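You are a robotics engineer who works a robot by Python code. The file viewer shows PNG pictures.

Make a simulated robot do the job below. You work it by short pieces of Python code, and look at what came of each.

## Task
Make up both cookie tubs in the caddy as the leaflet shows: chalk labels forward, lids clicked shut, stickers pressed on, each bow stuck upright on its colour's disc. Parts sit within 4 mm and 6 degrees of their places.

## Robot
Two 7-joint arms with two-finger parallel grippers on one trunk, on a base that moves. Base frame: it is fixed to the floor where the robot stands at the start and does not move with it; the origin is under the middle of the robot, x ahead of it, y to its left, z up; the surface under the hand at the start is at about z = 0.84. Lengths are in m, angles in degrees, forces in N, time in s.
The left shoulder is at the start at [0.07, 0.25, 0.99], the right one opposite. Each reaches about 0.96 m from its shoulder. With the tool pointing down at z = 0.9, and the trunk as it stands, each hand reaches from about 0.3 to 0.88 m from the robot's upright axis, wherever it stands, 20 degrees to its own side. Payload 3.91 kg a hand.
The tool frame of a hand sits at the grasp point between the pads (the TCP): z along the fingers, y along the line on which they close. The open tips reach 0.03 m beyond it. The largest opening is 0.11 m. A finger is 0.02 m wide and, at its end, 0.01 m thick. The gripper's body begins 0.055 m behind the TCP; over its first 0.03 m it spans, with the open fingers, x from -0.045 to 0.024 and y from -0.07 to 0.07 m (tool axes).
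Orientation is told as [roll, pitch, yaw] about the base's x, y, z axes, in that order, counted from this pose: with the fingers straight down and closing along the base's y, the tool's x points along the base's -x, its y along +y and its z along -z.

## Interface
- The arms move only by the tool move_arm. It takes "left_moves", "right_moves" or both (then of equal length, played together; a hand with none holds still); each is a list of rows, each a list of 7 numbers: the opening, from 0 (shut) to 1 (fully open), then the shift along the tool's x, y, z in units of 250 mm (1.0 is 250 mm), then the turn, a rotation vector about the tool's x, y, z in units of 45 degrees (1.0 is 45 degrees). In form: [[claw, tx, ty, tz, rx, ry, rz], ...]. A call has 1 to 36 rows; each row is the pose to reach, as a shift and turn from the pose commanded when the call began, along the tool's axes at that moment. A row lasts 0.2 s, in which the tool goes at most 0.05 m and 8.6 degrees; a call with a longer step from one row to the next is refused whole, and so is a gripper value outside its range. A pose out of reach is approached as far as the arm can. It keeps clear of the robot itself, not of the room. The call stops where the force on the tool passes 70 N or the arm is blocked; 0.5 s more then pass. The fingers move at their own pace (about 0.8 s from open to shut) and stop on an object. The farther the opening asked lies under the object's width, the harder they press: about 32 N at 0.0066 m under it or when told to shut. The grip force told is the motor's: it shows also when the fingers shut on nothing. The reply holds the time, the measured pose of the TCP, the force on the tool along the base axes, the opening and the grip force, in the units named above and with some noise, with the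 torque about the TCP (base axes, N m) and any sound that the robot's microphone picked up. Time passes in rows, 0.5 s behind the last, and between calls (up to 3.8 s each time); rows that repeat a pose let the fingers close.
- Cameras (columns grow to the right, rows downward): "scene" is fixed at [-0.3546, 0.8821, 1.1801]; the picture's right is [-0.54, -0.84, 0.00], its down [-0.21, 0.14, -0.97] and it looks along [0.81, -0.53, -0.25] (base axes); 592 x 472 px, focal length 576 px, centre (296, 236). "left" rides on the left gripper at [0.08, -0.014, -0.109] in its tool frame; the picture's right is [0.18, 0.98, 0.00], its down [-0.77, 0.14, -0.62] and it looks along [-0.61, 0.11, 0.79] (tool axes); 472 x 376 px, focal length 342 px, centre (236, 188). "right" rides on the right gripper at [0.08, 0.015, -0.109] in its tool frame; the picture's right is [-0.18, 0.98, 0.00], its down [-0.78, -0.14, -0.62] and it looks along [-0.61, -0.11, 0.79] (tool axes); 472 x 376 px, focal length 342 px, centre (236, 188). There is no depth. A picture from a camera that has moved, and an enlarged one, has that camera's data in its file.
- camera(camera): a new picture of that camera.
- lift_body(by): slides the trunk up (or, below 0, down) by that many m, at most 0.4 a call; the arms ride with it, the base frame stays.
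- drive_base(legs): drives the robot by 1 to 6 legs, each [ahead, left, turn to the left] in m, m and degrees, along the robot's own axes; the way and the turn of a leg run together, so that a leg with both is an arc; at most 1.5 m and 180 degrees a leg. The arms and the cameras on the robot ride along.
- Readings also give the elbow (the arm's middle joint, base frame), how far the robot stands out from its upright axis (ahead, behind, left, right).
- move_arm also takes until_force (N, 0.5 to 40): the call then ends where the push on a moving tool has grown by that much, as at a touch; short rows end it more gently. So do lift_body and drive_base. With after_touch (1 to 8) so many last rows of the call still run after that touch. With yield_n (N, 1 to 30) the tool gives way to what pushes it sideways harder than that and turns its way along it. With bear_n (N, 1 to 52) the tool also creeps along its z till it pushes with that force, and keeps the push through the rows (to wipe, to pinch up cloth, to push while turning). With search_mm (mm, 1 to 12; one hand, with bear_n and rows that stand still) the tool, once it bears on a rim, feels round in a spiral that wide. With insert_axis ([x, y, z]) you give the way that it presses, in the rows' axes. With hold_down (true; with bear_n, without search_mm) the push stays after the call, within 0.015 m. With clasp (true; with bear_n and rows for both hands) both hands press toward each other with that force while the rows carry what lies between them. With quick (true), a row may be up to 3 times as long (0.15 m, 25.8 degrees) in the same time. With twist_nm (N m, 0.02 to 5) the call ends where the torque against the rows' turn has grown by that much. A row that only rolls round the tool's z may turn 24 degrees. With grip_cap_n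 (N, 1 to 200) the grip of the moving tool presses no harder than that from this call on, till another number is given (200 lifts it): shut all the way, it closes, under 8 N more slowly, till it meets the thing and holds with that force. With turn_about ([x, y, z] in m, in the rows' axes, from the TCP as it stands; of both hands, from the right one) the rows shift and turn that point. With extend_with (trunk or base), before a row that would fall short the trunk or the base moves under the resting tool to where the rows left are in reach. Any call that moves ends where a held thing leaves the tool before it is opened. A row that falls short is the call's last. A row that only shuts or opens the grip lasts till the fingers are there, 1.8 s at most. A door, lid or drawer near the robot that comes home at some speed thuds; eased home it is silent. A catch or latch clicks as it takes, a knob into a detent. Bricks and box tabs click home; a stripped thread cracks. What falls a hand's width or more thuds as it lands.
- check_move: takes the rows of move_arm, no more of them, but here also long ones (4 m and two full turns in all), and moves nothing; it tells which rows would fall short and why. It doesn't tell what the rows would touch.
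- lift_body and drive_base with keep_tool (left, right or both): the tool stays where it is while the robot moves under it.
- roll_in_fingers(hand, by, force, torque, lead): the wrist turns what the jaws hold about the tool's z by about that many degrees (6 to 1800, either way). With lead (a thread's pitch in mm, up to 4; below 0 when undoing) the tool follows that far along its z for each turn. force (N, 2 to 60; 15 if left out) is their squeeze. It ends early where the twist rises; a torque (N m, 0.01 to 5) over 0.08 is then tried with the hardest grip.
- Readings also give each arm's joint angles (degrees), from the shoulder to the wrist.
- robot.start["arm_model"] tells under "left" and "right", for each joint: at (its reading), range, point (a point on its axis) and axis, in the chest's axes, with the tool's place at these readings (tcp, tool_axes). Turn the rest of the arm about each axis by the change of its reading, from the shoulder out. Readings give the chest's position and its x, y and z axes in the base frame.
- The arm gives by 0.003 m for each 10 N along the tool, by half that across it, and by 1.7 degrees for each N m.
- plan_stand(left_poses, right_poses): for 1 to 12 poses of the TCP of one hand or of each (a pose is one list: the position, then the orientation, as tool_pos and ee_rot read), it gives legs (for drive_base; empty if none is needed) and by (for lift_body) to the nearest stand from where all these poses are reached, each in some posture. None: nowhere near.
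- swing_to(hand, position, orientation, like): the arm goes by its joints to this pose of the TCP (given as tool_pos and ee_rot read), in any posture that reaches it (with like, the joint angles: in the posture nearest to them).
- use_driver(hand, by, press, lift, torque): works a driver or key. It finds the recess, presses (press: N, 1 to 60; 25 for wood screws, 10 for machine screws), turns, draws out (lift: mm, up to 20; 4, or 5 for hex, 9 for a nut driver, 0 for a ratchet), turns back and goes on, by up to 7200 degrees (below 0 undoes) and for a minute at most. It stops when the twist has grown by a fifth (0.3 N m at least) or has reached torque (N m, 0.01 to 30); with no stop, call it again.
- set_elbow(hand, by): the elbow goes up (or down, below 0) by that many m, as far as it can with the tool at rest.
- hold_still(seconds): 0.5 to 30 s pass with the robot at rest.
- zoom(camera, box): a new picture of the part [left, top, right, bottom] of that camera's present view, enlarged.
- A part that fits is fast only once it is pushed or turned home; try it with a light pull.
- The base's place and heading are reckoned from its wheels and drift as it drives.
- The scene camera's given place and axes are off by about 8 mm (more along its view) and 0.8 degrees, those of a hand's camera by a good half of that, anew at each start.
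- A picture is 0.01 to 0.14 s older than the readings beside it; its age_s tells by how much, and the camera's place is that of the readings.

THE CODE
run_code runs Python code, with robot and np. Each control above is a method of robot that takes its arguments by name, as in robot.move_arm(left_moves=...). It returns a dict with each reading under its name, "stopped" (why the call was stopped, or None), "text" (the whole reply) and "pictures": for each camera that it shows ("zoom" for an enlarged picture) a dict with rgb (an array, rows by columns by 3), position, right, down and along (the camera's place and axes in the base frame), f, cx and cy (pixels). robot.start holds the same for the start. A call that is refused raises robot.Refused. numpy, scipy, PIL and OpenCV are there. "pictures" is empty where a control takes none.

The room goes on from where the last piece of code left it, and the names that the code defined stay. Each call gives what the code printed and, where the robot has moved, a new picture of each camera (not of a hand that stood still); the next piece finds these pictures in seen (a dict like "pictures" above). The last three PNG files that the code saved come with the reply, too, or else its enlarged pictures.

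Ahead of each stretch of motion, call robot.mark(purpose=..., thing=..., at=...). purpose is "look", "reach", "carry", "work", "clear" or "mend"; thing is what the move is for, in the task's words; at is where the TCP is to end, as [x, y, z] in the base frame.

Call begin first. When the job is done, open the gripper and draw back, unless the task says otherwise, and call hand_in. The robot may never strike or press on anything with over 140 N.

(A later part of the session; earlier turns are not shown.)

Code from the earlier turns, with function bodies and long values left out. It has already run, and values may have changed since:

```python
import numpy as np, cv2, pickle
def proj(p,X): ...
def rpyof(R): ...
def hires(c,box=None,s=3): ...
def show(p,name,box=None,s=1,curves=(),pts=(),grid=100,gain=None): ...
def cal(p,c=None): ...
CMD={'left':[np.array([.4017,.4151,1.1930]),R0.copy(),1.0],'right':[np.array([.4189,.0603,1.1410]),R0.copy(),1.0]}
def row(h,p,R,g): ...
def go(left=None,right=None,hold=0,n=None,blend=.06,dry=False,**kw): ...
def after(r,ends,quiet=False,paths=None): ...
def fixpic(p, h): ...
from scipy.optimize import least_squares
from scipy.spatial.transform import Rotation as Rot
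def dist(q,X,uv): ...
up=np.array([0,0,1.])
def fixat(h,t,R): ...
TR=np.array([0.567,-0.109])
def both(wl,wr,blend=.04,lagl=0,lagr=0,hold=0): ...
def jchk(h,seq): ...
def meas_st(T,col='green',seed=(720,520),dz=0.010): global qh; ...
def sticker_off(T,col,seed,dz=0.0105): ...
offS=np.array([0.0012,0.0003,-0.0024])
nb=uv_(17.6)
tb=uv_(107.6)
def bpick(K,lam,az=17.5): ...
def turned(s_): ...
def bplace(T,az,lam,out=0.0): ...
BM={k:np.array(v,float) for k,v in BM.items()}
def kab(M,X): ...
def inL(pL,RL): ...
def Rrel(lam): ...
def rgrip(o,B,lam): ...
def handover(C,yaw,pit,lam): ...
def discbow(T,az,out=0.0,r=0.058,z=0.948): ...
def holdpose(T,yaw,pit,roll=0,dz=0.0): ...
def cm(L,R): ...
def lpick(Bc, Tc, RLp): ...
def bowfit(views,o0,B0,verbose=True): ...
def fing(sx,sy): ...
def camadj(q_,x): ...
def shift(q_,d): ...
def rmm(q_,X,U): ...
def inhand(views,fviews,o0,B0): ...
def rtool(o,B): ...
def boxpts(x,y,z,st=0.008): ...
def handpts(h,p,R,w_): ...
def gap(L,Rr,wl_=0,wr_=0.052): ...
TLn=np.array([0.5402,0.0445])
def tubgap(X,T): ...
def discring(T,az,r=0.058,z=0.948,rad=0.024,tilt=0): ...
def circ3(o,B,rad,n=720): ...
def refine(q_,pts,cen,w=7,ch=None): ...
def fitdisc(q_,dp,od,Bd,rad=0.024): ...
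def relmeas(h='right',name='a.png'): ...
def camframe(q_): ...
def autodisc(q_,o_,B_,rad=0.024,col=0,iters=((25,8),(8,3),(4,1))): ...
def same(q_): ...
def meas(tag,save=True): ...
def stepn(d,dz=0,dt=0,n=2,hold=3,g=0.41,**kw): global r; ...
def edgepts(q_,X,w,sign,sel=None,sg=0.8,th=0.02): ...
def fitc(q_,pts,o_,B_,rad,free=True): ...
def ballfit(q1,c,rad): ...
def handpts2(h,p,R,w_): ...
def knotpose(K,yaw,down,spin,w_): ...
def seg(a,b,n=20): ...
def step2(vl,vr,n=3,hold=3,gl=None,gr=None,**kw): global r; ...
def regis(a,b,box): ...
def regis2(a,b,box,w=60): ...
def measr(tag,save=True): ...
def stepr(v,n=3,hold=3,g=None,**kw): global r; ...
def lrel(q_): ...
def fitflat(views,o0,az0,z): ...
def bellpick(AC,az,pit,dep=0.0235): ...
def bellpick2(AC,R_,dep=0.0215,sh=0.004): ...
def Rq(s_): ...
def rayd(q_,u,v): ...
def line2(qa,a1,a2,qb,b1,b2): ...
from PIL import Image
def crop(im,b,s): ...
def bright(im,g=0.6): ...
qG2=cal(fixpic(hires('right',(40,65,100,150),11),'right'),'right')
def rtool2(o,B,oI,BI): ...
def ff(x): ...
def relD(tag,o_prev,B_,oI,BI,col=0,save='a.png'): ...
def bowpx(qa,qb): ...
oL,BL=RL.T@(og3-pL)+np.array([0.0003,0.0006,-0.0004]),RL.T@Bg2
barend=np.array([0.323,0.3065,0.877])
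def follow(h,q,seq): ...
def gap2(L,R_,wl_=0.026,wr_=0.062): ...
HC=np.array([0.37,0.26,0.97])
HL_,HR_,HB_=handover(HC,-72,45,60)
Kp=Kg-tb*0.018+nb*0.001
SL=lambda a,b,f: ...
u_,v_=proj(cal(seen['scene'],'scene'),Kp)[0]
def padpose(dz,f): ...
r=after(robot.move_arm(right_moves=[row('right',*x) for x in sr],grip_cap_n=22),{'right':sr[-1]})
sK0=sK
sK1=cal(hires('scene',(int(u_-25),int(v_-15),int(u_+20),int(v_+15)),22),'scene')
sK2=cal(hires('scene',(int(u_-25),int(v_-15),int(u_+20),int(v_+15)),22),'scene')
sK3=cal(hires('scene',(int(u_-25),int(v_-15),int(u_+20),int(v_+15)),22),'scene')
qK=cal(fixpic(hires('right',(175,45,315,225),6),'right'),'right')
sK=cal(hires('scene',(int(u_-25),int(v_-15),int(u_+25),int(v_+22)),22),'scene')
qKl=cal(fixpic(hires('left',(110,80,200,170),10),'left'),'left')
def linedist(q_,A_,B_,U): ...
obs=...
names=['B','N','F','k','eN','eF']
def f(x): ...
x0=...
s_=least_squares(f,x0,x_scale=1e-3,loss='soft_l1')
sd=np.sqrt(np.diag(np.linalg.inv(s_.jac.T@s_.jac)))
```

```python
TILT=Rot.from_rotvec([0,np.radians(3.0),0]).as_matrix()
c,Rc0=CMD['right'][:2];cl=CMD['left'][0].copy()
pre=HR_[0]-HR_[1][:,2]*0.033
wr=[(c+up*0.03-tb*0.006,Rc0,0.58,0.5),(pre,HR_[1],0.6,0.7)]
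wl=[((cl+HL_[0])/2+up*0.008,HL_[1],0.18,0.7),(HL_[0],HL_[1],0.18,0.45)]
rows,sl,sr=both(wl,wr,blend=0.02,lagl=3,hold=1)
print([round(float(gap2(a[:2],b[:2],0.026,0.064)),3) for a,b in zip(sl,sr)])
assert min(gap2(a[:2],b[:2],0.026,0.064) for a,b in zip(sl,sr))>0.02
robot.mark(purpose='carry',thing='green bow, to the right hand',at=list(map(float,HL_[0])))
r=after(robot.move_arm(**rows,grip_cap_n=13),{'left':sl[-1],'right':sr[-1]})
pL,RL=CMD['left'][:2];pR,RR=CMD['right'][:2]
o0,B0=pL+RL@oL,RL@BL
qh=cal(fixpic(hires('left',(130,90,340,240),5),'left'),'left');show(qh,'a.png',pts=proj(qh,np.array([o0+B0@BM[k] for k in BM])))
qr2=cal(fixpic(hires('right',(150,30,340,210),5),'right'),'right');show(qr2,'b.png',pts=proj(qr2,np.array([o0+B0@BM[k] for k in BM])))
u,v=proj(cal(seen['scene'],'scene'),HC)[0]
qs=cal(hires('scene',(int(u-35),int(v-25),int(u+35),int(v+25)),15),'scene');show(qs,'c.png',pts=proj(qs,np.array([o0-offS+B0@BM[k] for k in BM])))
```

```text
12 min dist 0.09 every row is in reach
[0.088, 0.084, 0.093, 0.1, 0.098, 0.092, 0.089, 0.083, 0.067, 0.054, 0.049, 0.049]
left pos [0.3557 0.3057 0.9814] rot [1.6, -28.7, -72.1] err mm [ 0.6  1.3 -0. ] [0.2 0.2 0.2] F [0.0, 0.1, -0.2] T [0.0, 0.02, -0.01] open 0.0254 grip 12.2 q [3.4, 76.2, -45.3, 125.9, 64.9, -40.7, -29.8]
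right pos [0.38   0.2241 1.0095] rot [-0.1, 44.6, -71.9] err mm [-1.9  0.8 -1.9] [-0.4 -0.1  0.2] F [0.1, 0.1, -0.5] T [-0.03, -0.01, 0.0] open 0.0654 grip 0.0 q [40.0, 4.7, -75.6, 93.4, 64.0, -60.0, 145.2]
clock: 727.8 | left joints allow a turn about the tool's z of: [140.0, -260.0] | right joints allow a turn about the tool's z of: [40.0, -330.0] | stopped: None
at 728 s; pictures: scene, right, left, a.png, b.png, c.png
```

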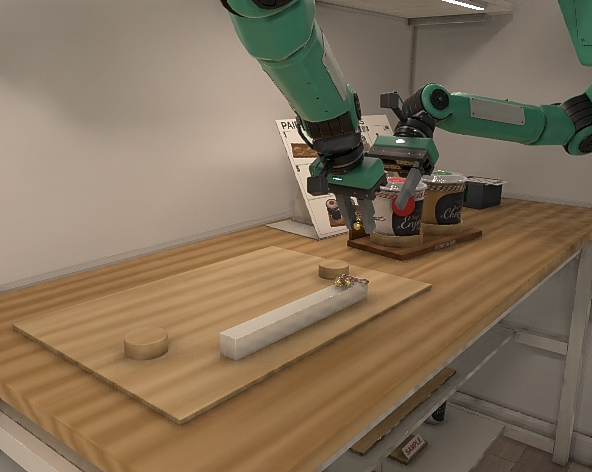

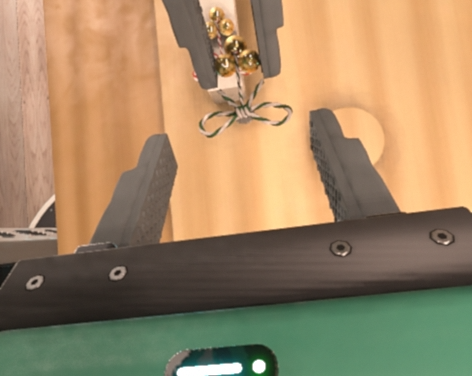

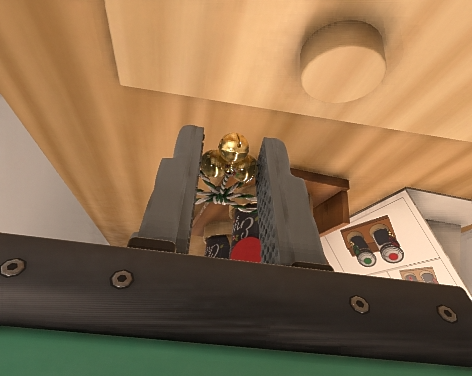

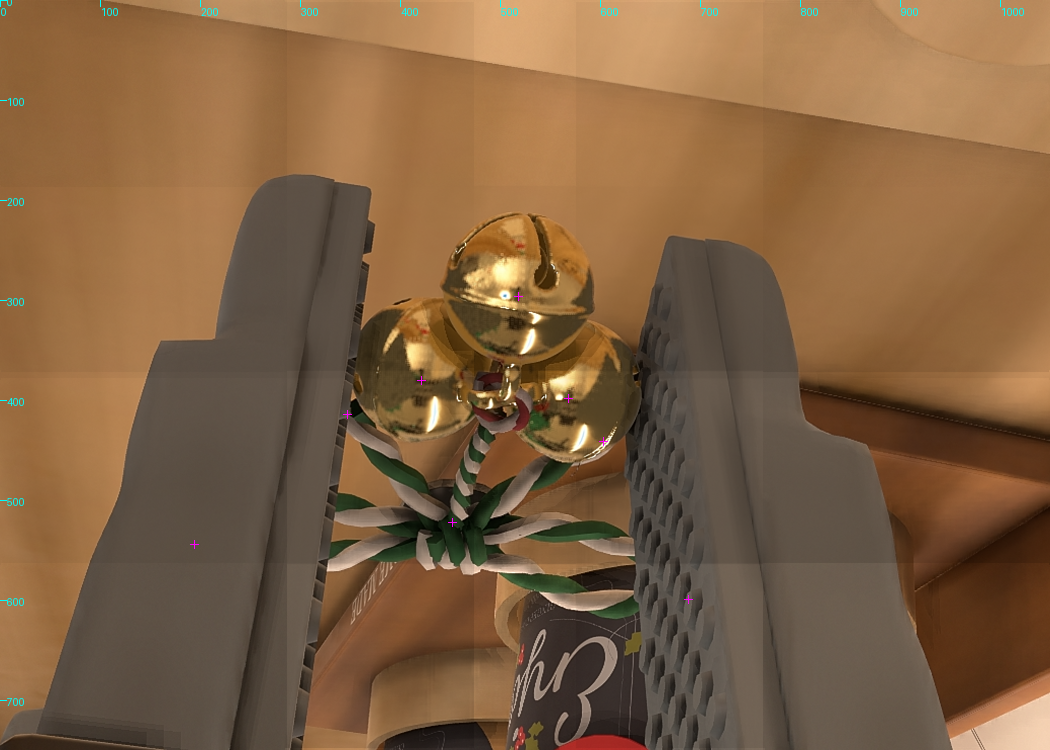

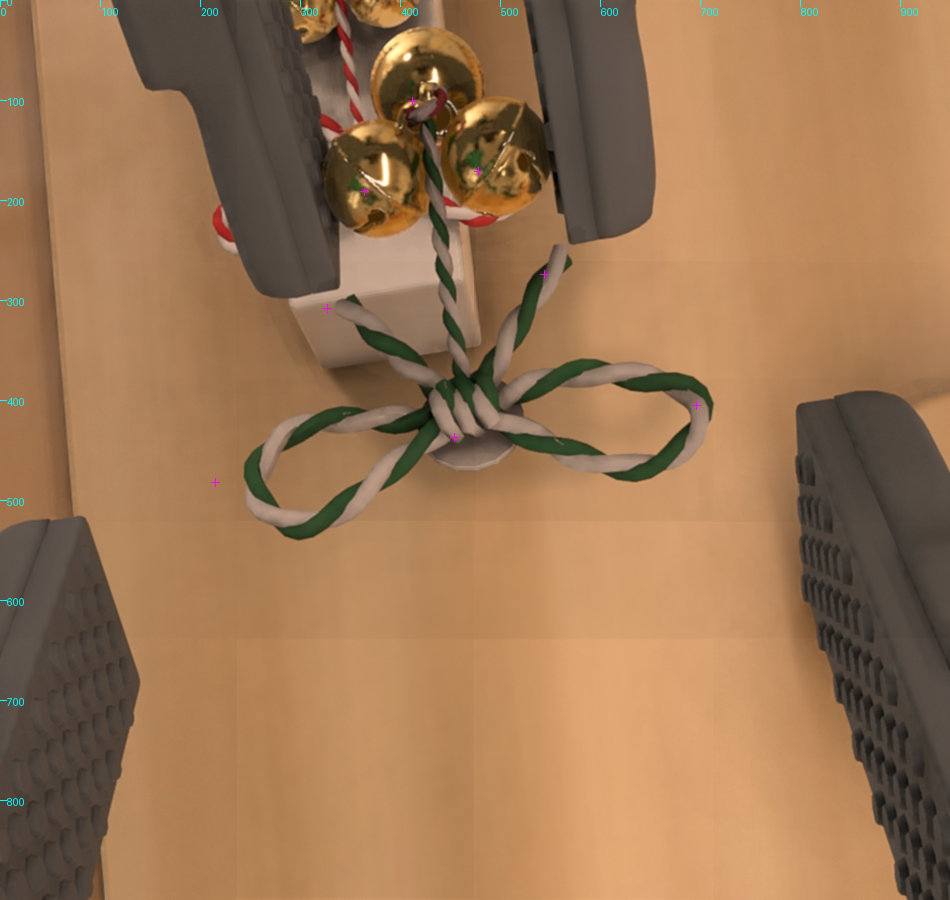

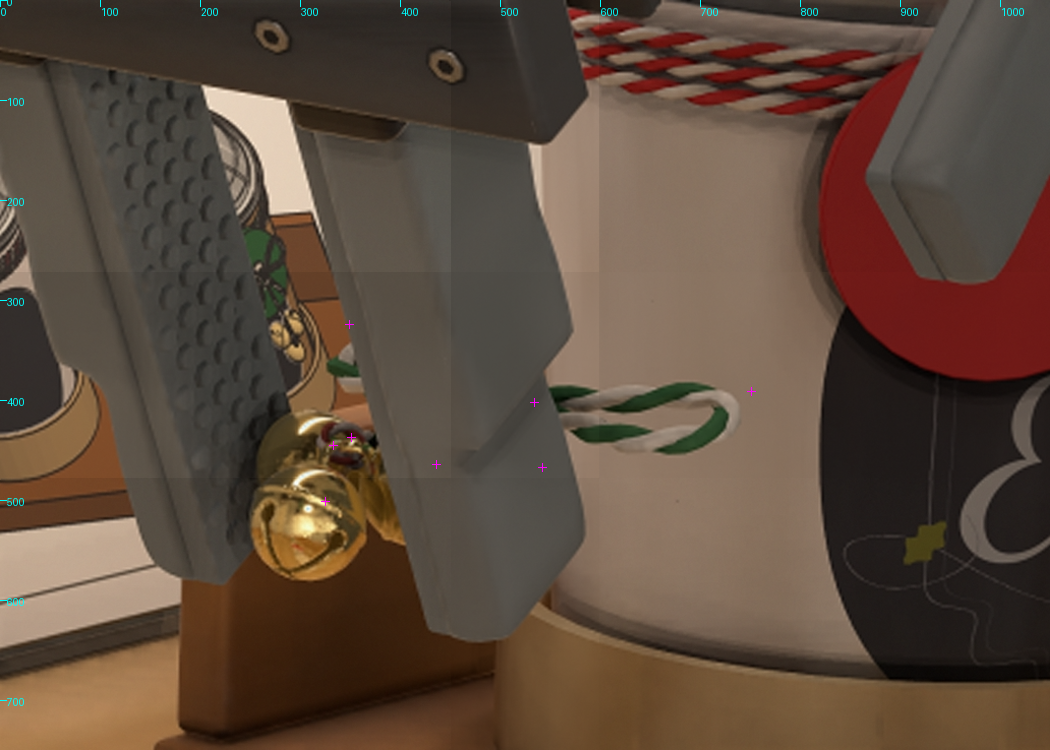

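```python
BT={'pad':np.zeros(3),'A':np.array([-0.0298,0.0068,0.0073]),'C':np.array([-0.0298,-0.0068,0.0073]),'B':np.array([-0.0419,0,0.0073]),'eL':np.array([0.0036,0.0268,0.0027]),'eR':np.array([0.0036,-0.0268,0.0027]),'tL':np.array([-0.0183,0.0125,0.0018]),'tR':np.array([-0.0183,-0.0125,0.0018]),'k':np.array([-0.0002,0,0.0043])}
w=0.0654/2+0.0008
vr={'B':(427,83),'C':(378,178),'A':(496,155),'tR':(345,303),'tL':(564,254),'eR':(245,478),'eL':(712,400),'k':(465,404)}
vl={'B':(518,286),'C':(423,369),'A':(571,390),'k':(452,543)}
vsn={'B':(308,524),'A':(312,465),'eR':(738,412),'eL':(329,366)}
fr={(1,1):(797,405),(1,-1):(85,518),(-1,-1):(139,684)}
fs_={(1,-1):(866,178),(-1,-1):(918,275)}
def f(x):
    dR,dS=x[:3],x[3:6];o=o0+x[6:9];B=Rot.from_rotvec(x[9:12]).as_matrix()@B0
    qR_=shift(qr2,dR);qS_=shift(qs,offS+dS)
    bp=lambda ob:([o+B@BT[k] for k in ob],list(ob.values()))
    fp=lambda ob:([pR+dR+RR@fing(*k) for k in ob],list(ob.values()))
    return np.r_[rmm(qh,*bp(vl))/0.3,rmm(qR_,*bp(vr))/0.3,rmm(qS_,*bp(vsn))/0.5,rmm(qR_,*fp(fr))/0.3,rmm(qS_,*fp(fs_))/0.5,dR/0.002,dS/0.003,x[6:9]/0.0015,x[9:12]/0.06]
s=least_squares(f,np.zeros(12),x_scale=[1e-3]*9+[.02]*3,loss='soft_l1')
print(np.round(s.x*1e3,1));print(np.round(s.fun,1));print(np.round(np.sqrt(np.diag(np.linalg.inv(s.jac.T@s.jac)))*1e3,1))
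dR=s.x[:3];oH=o0+s.x[6:9];BH=Rot.from_rotvec(s.x[9:12]).as_matrix()@B0
for k in ('eL','eR','pad'): print(k,np.round(RR.T@(oH+BH@BT[k]-pR-dR)*1e3,1))
print(np.round(Rot.from_matrix(RR.T@BH@Rrel(62)).as_rotvec(degrees=True),1))
```

```text
[-1.9 -0.8 -1.2 -2.  -0.6  2.  -0.2  0.8 -1.1 15.9 11.1  2.4]
[ 0.2  0.2 -0.6  0.6  0.1 -0.3  0.4 -0.3 -0.3  0.7 -0.2 -0.1 -0.2  0.8  0.1 -1.7 -1.   3.1 -4.8  0.   2.2 -0.1  0.5 -0.8 -0.7 -0.9  0.1  0.3 -0.8
  3.3 -0.4 -1.4  0.4 -0.2 -0.9  0.2 -0.3  0.3  0.9 -0.4  1.6  0.6 -0.9 -0.4 -0.6 -0.7 -0.2  0.7 -0.1  0.5 -0.7  0.3  0.2  0. ]
[ 0.5  1.1  0.8  2.5  2.1  0.9  0.5  1.1  0.6 10.9 15.3  5. ]
eL [-2.3 29.2 57.8]
eR [ -2.2 -24.4  57.5]
pad [-2.7  2.4 62.1]
[0.3 3.1 0.1]
at 728 s; pictures: none, as the robot has not moved
```

```python
print('lam',np.degrees(np.arccos(-RR[:,2]@BH[:,2])))
mid=oH+BH@np.array([0.0036,0,0.0027])-dR
pt=mid-RR@np.array([-0.0022,0,0.0235]);Rt=RR.copy()
robot.mark(purpose='reach',thing='green bow',at=list(map(float,pt)))
r=go(right=[(pt-Rt[:,2]*0.014,Rt,0.57,0.35),(pt,Rt,0.555,0.2)],blend=0.004,hold=1)
pR,RR=CMD['right'][:2]
qr2=cal(fixpic(hires('right',(170,45,320,215),6),'right'),'right');show(qr2,'b.png',pts=proj(qr2,np.array([oH-dR+BH@BT[k] for k in BT])))
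qs=cal(hires('scene',(int(u-25),int(v-20),int(u+35),int(v+25)),17),'scene');show(qs,'c.png')
```

```text
lam 58.936007808120344
right pos [0.3777 0.2477 0.9857] rot [0.1, 44.6, -71.7] err mm [ 1.2  0.6 -1.3] [-0.4 -0.2  0.2] F [0.6, -0.8, 0.7] T [0.0, 0.01, -0.02] open 0.0612 grip 0.0 q [38.6, 1.4, -76.6, 88.0, 62.9, -57.7, 142.9]
clock: 729.3 | right joints allow a turn about the tool's z of: [40.0, -320.0] | stopped: None
at 729 s; pictures: scene, right, b.png, c.png
```

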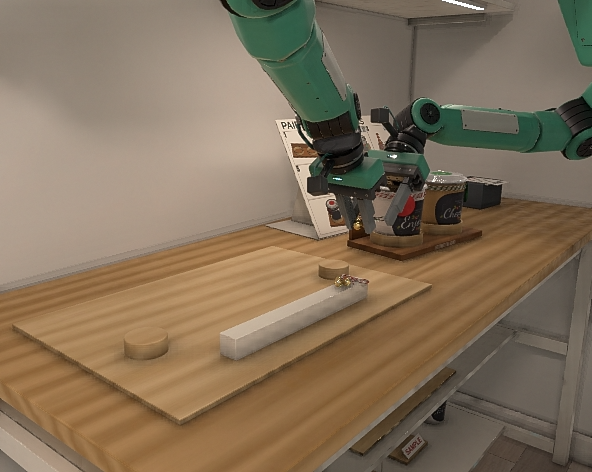

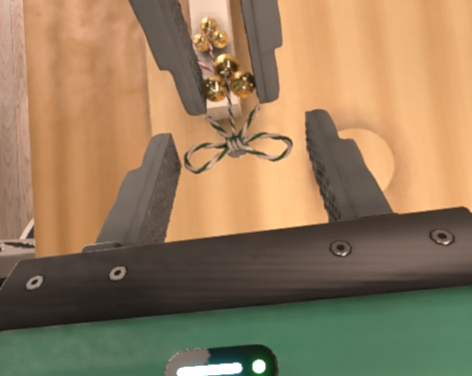

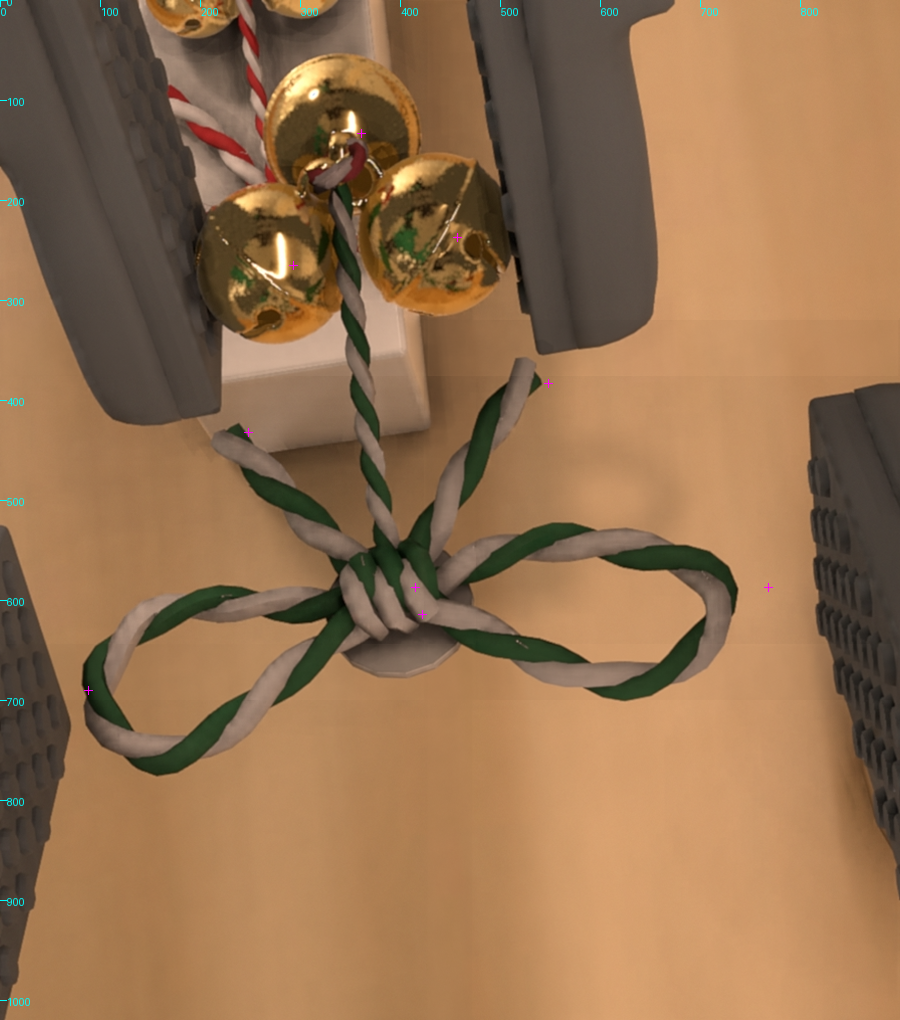

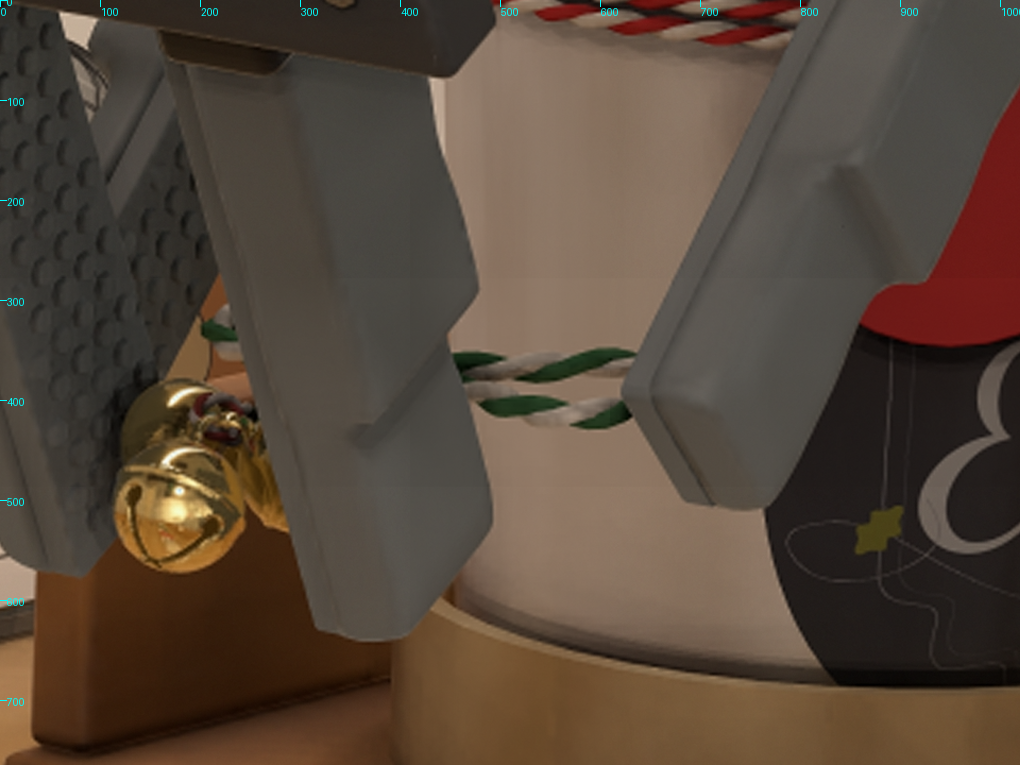

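```python
w=0.0612/2+0.0008
vr={'B':(343,132),'C':(274,263),'A':(436,234),'tR':(226,434),'tL':(531,370),'eR':(83,688),'eL':(737,597),'k':(392,590)}
vsn={'B':(180,506),'A':(183,441),'eL':(203,327)}
fr={(1,1):(810,400),(-1,-1):(70,722)}
fs_={(1,-1):(622,392),(-1,-1):(683,500)}
o0,B0=oH,BH
s=least_squares(f,np.r_[dR,np.zeros(9)],x_scale=[1e-3]*9+[.02]*3,loss='soft_l1')
print(np.round(s.x*1e3,1));print(np.round(s.fun,1))
dR2=s.x[:3];oH2=o0+s.x[6:9];BH2=Rot.from_rotvec(s.x[9:12]).as_matrix()@B0
for k in ('eL','eR','pad'): print(k,np.round(RR.T@(oH2+BH2@BT[k]-pR-dR2)*1e3,1))
print('lam',np.degrees(np.arccos(-RR[:,2]@BH2[:,2])),np.round(RR.T@BH2,3))
```

```text
[-0.4 -0.2 -0.8 -1.3 -0.9  2.1 -0.3  0.5 -0.  13.3 -5.8 -4.7]
[ 0.6  0.5 -0.6  0.3  0.2  0.  -0.1 -1.  -0.2 -0.1 -0.3  0.5  0.1  0.8  0.8 -0.8 -0.9  3.6 -4.1  0.5  1.8 -2.2  0.1 -0.6 -1.1 -0.2  0.1  0.7  0.
 -0.4 -0.  -0.  -0.   1.7  0.  -0.4  0.9  0.3 -0.2 -0.1 -0.4 -0.4 -0.3  0.7 -0.2  0.3 -0.   0.2 -0.1 -0.1]
eL [-2.2 24.8 23.9]
eR [ -2.3 -28.8  24.1]
pad [-2.6 -2.  28.5]
lam 58.31555997406064 [[-0.525  0.001  0.851]
 [-0.003  1.    -0.003]
 [-0.851 -0.004 -0.525]]
at 729 s; pictures: none, as the robot has not moved
```

```python
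c0=CMD['right'][0].copy();c=c0+RR@np.array([0.0003,-0.002,0.0015])
rows=[row('right',c0+(c-c0)*f_,RR,g) for f_,g in ((0.5,0.555),(1,0.555),(1,0.515),(1,0.49),(1,0.465),(1,0.44),(1,0.42),(1,0.41),(1,0.41),(1,0.41))]
r=after(robot.move_arm(right_moves=rows,grip_cap_n=22),{'right':(c,RR,0.41)})
print(r['left_force'],r['left_opening'],r['left_grasp_force'])
qr2=cal(fixpic(hires('right',(170,45,320,215),6),'right'),'right');show(qr2,'b.png')
qs=cal(hires('scene',(int(u-25),int(v-20),int(u+35),int(v+25)),17),'scene');show(qs,'c.png')
```

```text
right pos [0.3736 0.2472 0.9847] rot [-0.3, 44.7, -72.4] err mm [-0.8 -0.5 -1.4] [-0.4  0.1 -0.2] F [1.4, 1.2, 0.5] T [0.0, 0.0, 0.0] open 0.0496 grip 18.9 q [38.2, 1.4, -76.7, 88.3, 62.3, -57.7, 143.8]
clock: 731.9 | right joints allow a turn about the tool's z of: [40.0, -330.0] | stopped: None
[-1.0, -1.1, -0.3] 0.0254 12.0
at 732 s; pictures: scene, right, b.png, c.png
```

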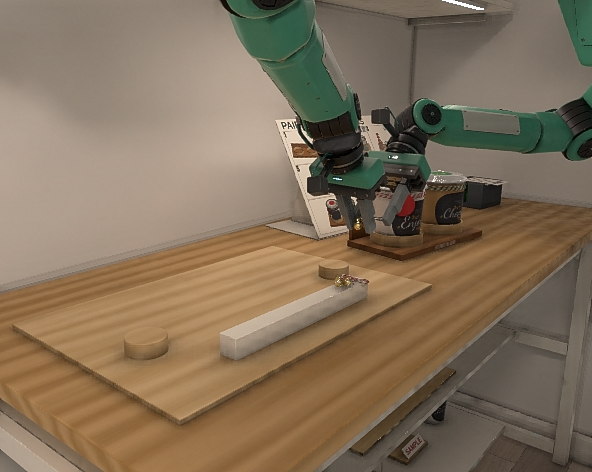

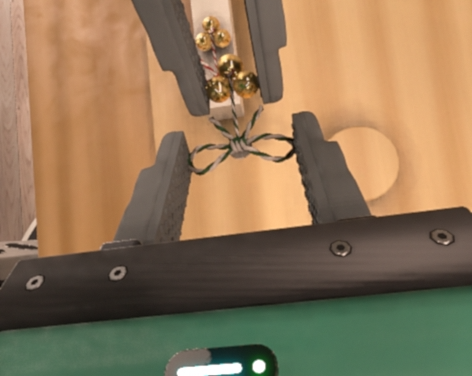

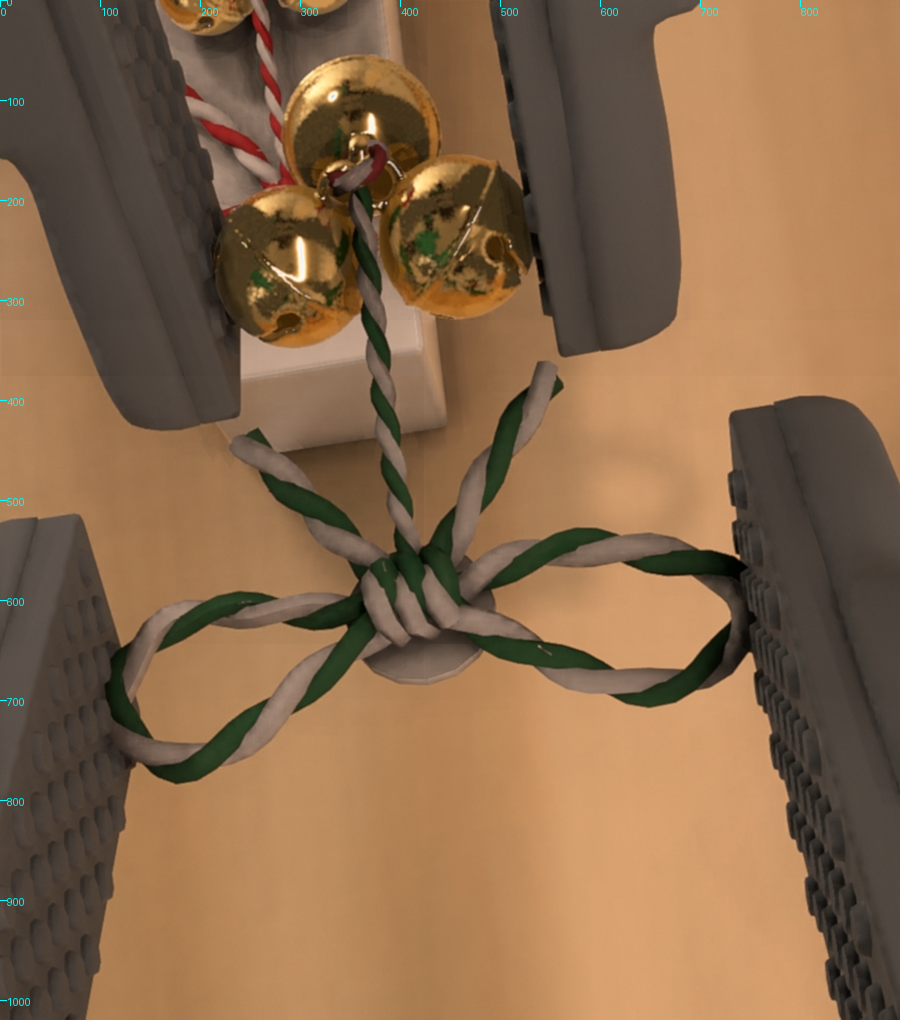

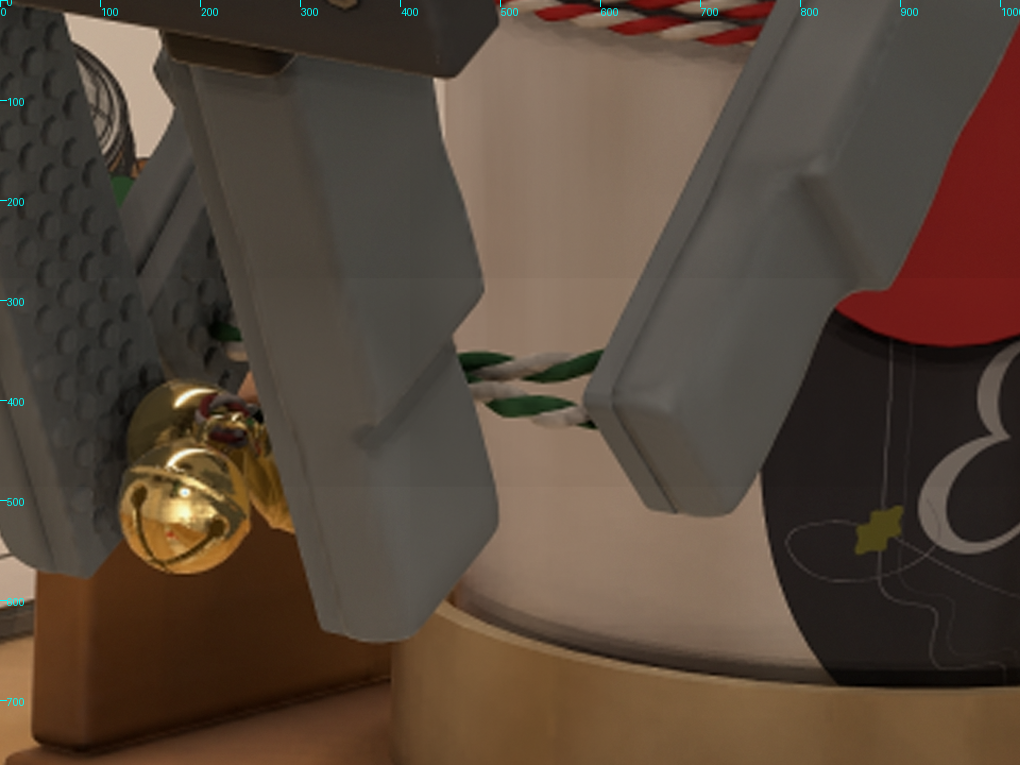

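```python
pR,RR=CMD['right'][:2];w=0.0496/2+0.0008
BT['eL']=np.array([0.0036,0.026,0.0027]);BT['eR']=np.array([0.0036,-0.026,0.0027])
vr={'B':(362,133),'C':(293,265),'A':(457,236),'tR':(245,439),'tL':(552,374),'k':(412,594)}
vsn={'B':(185,507),'A':(189,443)}
fr={(1,1):(731,413),(1,-1):(78,514)}
fs_={(1,-1):(584,398),(-1,-1):(646,507)}
o0,B0=oH2,BH2
s=least_squares(f,np.r_[dR2,np.zeros(9)],x_scale=[1e-3]*9+[.02]*3,loss='soft_l1');print(np.round(s.x*1e3,1),np.round(s.fun,1))
oG=RR.T@(o0+s.x[6:9]-pR-s.x[:3]);BG=RR.T@Rot.from_rotvec(s.x[9:12]).as_matrix()@B0
print(oG,np.round(BG,3))
def rtool3(o,B,oI,BI): R_=B@BI.T;return o-R_@oI,R_
og_,Bg_=discbow(TR,231.3);ng=Bg_[:,2]
oGd,ptsG,md=autodisc(qG2,og_-ng*0.0015,Bg_,col=1,iters=((30,10),(10,3),(4,1)));print('green disc',oGd,md,Bg_.T@(oGd-og_))
pG,RG=rtool3(og_-ng*0.001,Bg_,oG,BG);print(pG,rpyof(RG))
HG=holdpose(TR,-88,-29);print(HG[0])
cl,Rl0=CMD['left'][:2]
wl=[(cl,Rl0,0.32),(cl-Rl0[:,2]*0.03+up*0.012,Rl0,0.34,0.3),(np.array([0.42,0.24,1.05]),SL(Rl0,HG[1],0.4),0.1,0.45),(np.array([0.54,0.02,1.065]),HG[1],0.0,0.7),(HG[0]+up*0.025,HG[1],0.0,0.7),(HG[0]+up*0.004,HG[1],0.0,0.3)]
wr=[(np.array([0.375,0.12,1.01]),SL(RR,RG,0.2),0.41,0.9),(np.array([0.39,-0.08,1.025]),SL(RR,RG,0.6),0.41,1.0),(np.array([0.45,-0.215,1.0]),SL(RR,RG,0.93),0.41,1.0),(pG+ng*0.04+up*0.003,RG,0.41,0.7),(pG+ng*0.017,RG,0.41,0.4)]
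rows,sl,sr=both(wl,wr,blend=0.035,lagr=5,hold=1)
print([round(float(gap2(a[:2],b[:2],a[2]*0.11,0.05)),3) for a,b in zip(sl,sr)])
print('tubs R',[round(float(min(tubgap(np.vstack([handpts2('right',b[0],b[1],0.05),[b[0]+b[1]@(oG+BG@BT[k]) for k in BT]]),T) for T in (TLn,TR))),3) for b in sr])
print('tubs L',[round(float(min(tubgap(handpts2('left',b[0],b[1],b[2]*0.11),T) for T in (TLn,TR))),3) for b in sl])
jchk('left',sl[::3]);jchk('right',sr[::3])
```

```text
[  0.1  -0.3  -1.2  -0.9  -0.6   1.9   0.2   0.    0.3  -4.5 -24.9   7.1] [ 0.4 -0.  -0.7 -0.2  0.1  0.3  0.1 -0.1 -0.3 -0.  -0.4  0.7 -0.3  0.2  1.  -0.9 -0.6  2.4  0.4 -0.9 -1.  -0.3  0.  -0.2  0.4 -0.2 -0.5  0.8  0.1
 -0.   0.9  0.4  0.1 -0.1 -0.6 -0.3 -0.2  0.6  0.1  0.   0.2 -0.1 -0.4  0.1]
[-0.0021 -0.0001  0.0266] [[-0.515  0.022  0.857]
 [-0.001  1.    -0.027]
 [-0.857 -0.015 -0.515]]
green disc [ 0.5243 -0.1494  0.9523] 0.602885848957182 [0.0043 0.008  0.0002]
[ 0.5212 -0.1652  0.9697] [ -0.0935 -31.0022  49.817 ]
[ 0.5665 -0.0945  1.0204]
28 min dist 0.06 every row is in reach
[0.014, 0.012, 0.018, 0.027, 0.027, 0.024, 0.027, 0.034, 0.045, 0.057, 0.064, 0.063, 0.06, 0.066, 0.071, 0.071, 0.07, 0.071, 0.072, 0.074, 0.079, 0.083, 0.089, 0.081, 0.073, 0.062, 0.057, 0.057]
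tubs R [0.084, 0.084, 0.084, 0.084, 0.084, 0.082, 0.078, 0.073, 0.067, 0.066, 0.069, 0.075, 0.08, 0.079, 0.082, 0.09, 0.098, 0.089, 0.078, 0.071, 0.068, 0.07, 0.068, 0.051, 0.028, 0.015, 0.008, 0.008]
tubs L [0.229, 0.231, 0.236, 0.238, 0.225, 0.207, 0.19, 0.173, 0.156, 0.135, 0.107, 0.081, 0.059, 0.044, 0.039, 0.041, 0.042, 0.042, 0.038, 0.033, 0.028, 0.019, 0.009, 0.003, 0.003, 0.003, 0.003, 0.003]
left [(125, np.float64(0.0), 19), (128, np.float64(0.0), 16), (127, np.float64(0.0), 17), (124, np.float64(0.0), 20), (118, np.float64(0.0), 26), (109, np.float64(0.0), 35), (97, np.float64(0.0), 47), (86, np.float64(0.0), 38), (85, np.float64(0.0), 38), (85, np.float64(0.0), 38)]
right [(87, np.float64(0.0), 22), (87, np.float64(0.0), 22), (93, np.float64(0.0), 26), (105, np.float64(0.0), 39), (114, np.float64(0.0), 30), (122, np.float64(0.0), 22), (125, np.float64(0.0), 19), (123, np.float64(0.0), 21), (113, np.float64(0.0), 31), (111, np.float64(0.0), 33)]
at 732 s; pictures: scene
```

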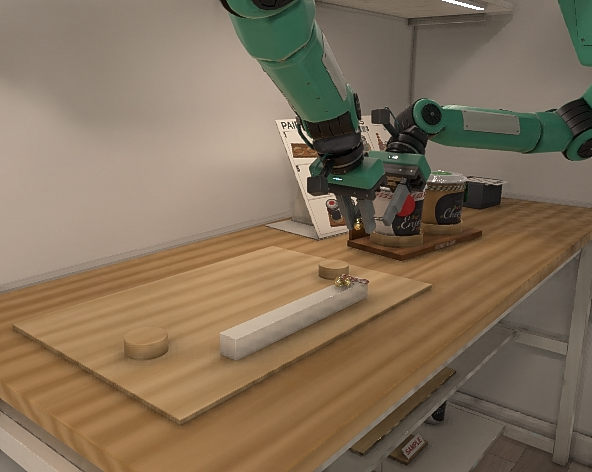

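```python
g0=CMD['left'][2];CMD['left'][2]=0.32
rows,sl,sr=both(wl[1:],wr,blend=0.035,lagl=0,lagr=4,hold=1)
CMD['left'][2]=g0
pre_=3
sl=[(cl,Rl0,0.32)]*pre_+sl;sr=[tuple(CMD['right'])]*pre_+sr
rows=dict(left_moves=[row('left',*x) for x in sl],right_moves=[row('right',*x) for x in sr]);print(len(sl))
gs=[round(float(gap2(a[:2],b[:2],a[2]*0.11,0.05)),3) for a,b in zip(sl,sr)];print(gs)
assert min(gs)>0.009 and 'every row' in robot.check_move(**rows)['text']
robot.mark(purpose='carry',thing='green bow',at=list(map(float,pG)))
r=after(robot.move_arm(**rows),{'left':sl[-1],'right':sr[-1]})
qP=cal(fixpic(hires('right',(170,45,320,215),6),'right'),'right')
pR,RR=CMD['right'][:2]
gD,ptsD,md=autodisc(qP,og_-ng*0.001,Bg_,col=1,iters=((40,10),(12,4),(4,1)));print(gD,md,Bg_.T@(gD-og_))
show(qP,'a.png',pts=list(ptsD)+list(proj(qP,np.array([pR+RR@(oG+BG@BT[k]) for k in BT]))))
sP=cal(hires('scene',(440,165,490,225),17),'scene');show(sP,'b.png',curves=[proj(sP,circ3(gD-offS,Bg_,0.024,90))],pts=proj(sP,np.array([pR+RR@(oG+BG@BT[k])-offS for k in BT])))
```

```text
27 min dist 0.062 every row is in reach
30
[0.014, 0.014, 0.014, 0.013, 0.014, 0.023, 0.029, 0.029, 0.033, 0.04, 0.05, 0.065, 0.075, 0.08, 0.076, 0.079, 0.085, 0.087, 0.086, 0.085, 0.086, 0.086, 0.088, 0.092, 0.092, 0.084, 0.073, 0.062, 0.057, 0.057]
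left pos [ 0.5662 -0.0943  1.0241] rot [-0.3, -28.6, -87.6] err mm [-0.3  0.2 -0.3] [0.4 0.3 0.3] F [0.8, -0.6, 0.4] T [0.02, -0.03, 0.0] open 0.0001 grip 12.0 q [45.0, 10.4, -60.6, 86.0, 57.6, -75.4, -29.2]
right pos [ 0.5118 -0.177   0.9721] rot [-0.6, -30.8, 50.0] err mm [1.2 1.5 2.4] [-0.4 -0.2 -0.1] F [0.3, -0.4, 0.3] T [-0.01, 0.0, 0.03] open 0.0496 grip 19.4 q [61.4, 52.7, -99.7, 112.2, 44.9, -39.3, 26.2]
clock: 739.2 | left joints allow a turn about the tool's z of: [150.0, -180.0] | right joints allow a turn about the tool's z of: [220.0, -250.0] | stopped: None
[ 0.5311 -0.1552  0.9462] 0.827946146402306 [-0.0018 -0.0009  0.0005]
at 739 s; pictures: scene, right, left, a.png, b.png
```

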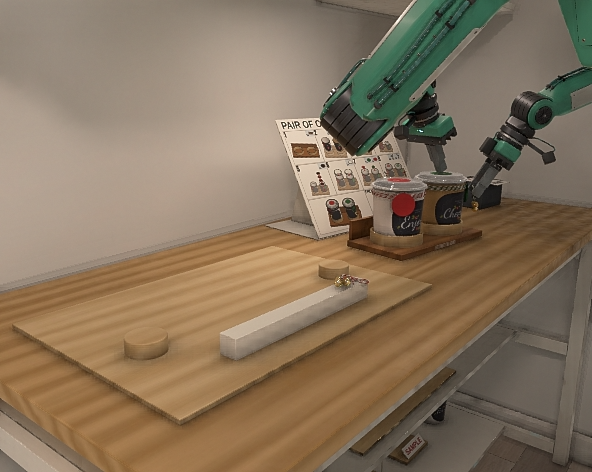

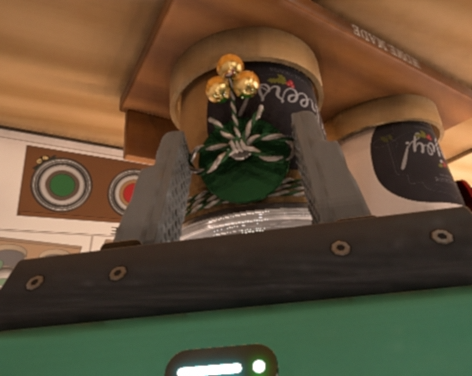

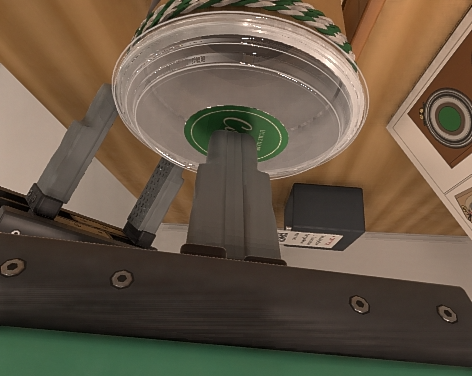

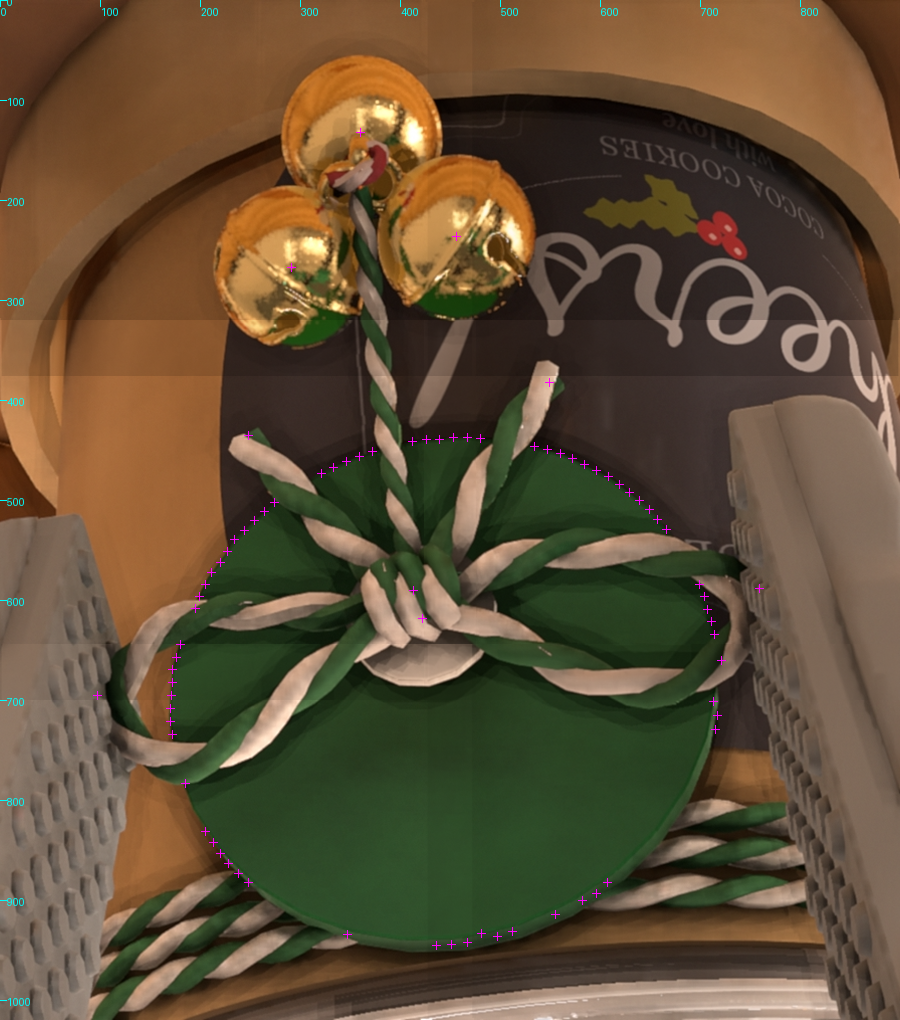

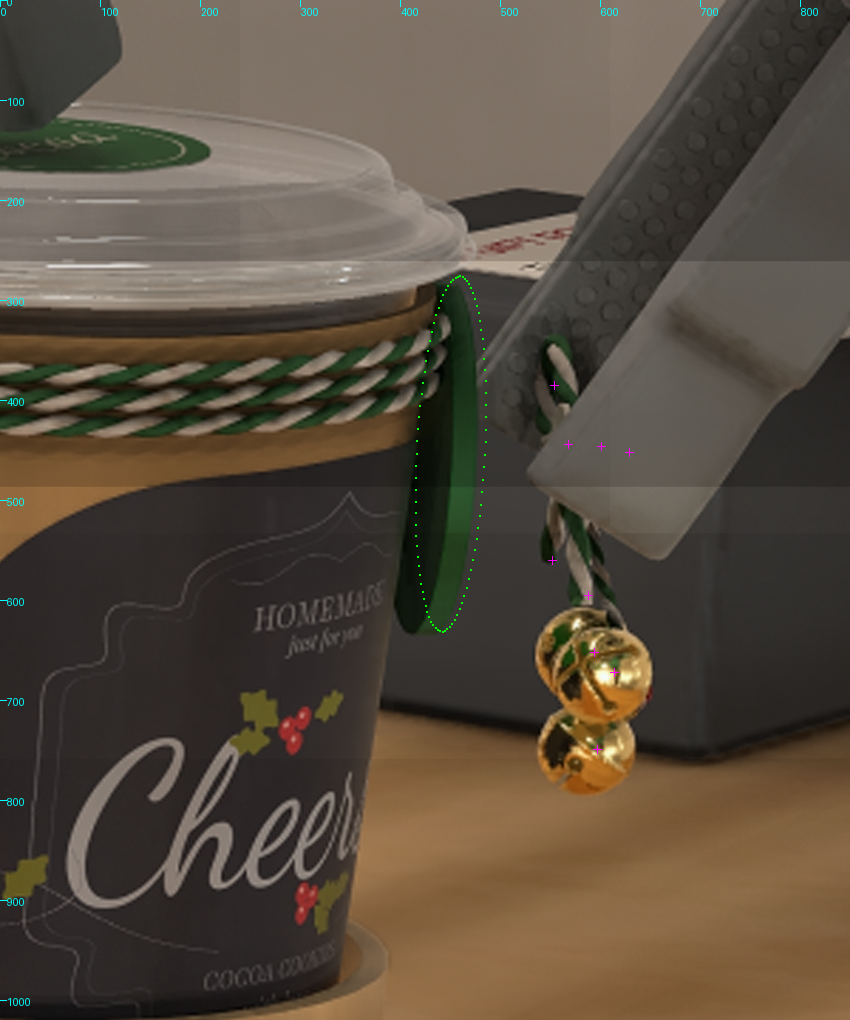

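```python
ob=pR+RR@oG;d_=Bg_.T@(ob-gD);print('bow-disc',d_*1e3)
def ff(x):
    B=Rot.from_rotvec(Bg_@np.array([x[3],x[4],0])).as_matrix()@Bg_
    return dist(qP,circ3(gD+x[:3],B,0.024),ptsD)
s_=least_squares(ff,np.zeros(5),x_scale=[1e-3]*3+[.02]*2,loss='cauchy',f_scale=.6);print(Bg_.T@s_.x[:3]*1e3,np.degrees(s_.x[3:]),np.median(abs(s_.fun)))
cl=CMD['left'][0].copy();Rl=CMD['left'][1].copy();cr_=CMD['right'][0].copy()
tgt=cr_+Bg_@np.array([-d_[0],-d_[1],0.0095-d_[2]])
zl=[0.002,0.0045,0.007,0.0095,0.012,0.014,0.0155,0.016,0.016,0.016];ss=[0.05,0.15,0.3,0.45,0.6,0.75,0.9,1,1,1]
robot.mark(purpose='work',thing='cocoa tub held down, green bow brought to its disc',at=list(map(float,pG)))
r=after(robot.move_arm(left_moves=[row('left',cl-up*z,Rl,0) for z in zl],right_moves=[row('right',cr_+(tgt-cr_)*s_,RR,0.41) for s_ in ss]),{'left':(cl-up*zl[-1],Rl,0.),'right':(tgt,RR,0.41)},quiet=True)
CMD['left'][0]=cl-up*zl[-1];CMD['right'][0]=tgt.copy()
qP2,gD2=relD('hold',gD,Bg_,oG,BG,col=1)
def side(name='b.png'):
    s_=cal(hires('scene',(458,172,484,214),24),'scene');show(s_,name);return s_
sP2=side()
```

```text
bow-disc [ 1.9773  0.85   15.2586]
[-0.4451 -0.2552 -0.9908] [0.6282 1.0505] 0.45746907258073966
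clock: 741.9 | left joints allow a turn about the tool's z of: [150.0, -180.0] | right joints allow a turn about the tool's z of: [220.0, -250.0] | stopped: None
hold FR [-0.06  0.1  -0.11] FL [-1.8  2.  26.5] bow-disc [-0.83  0.59 10.44] md 1.15 open 0.0496 19.3 []
at 742 s; pictures: scene, right, left, a.png, b.png
```

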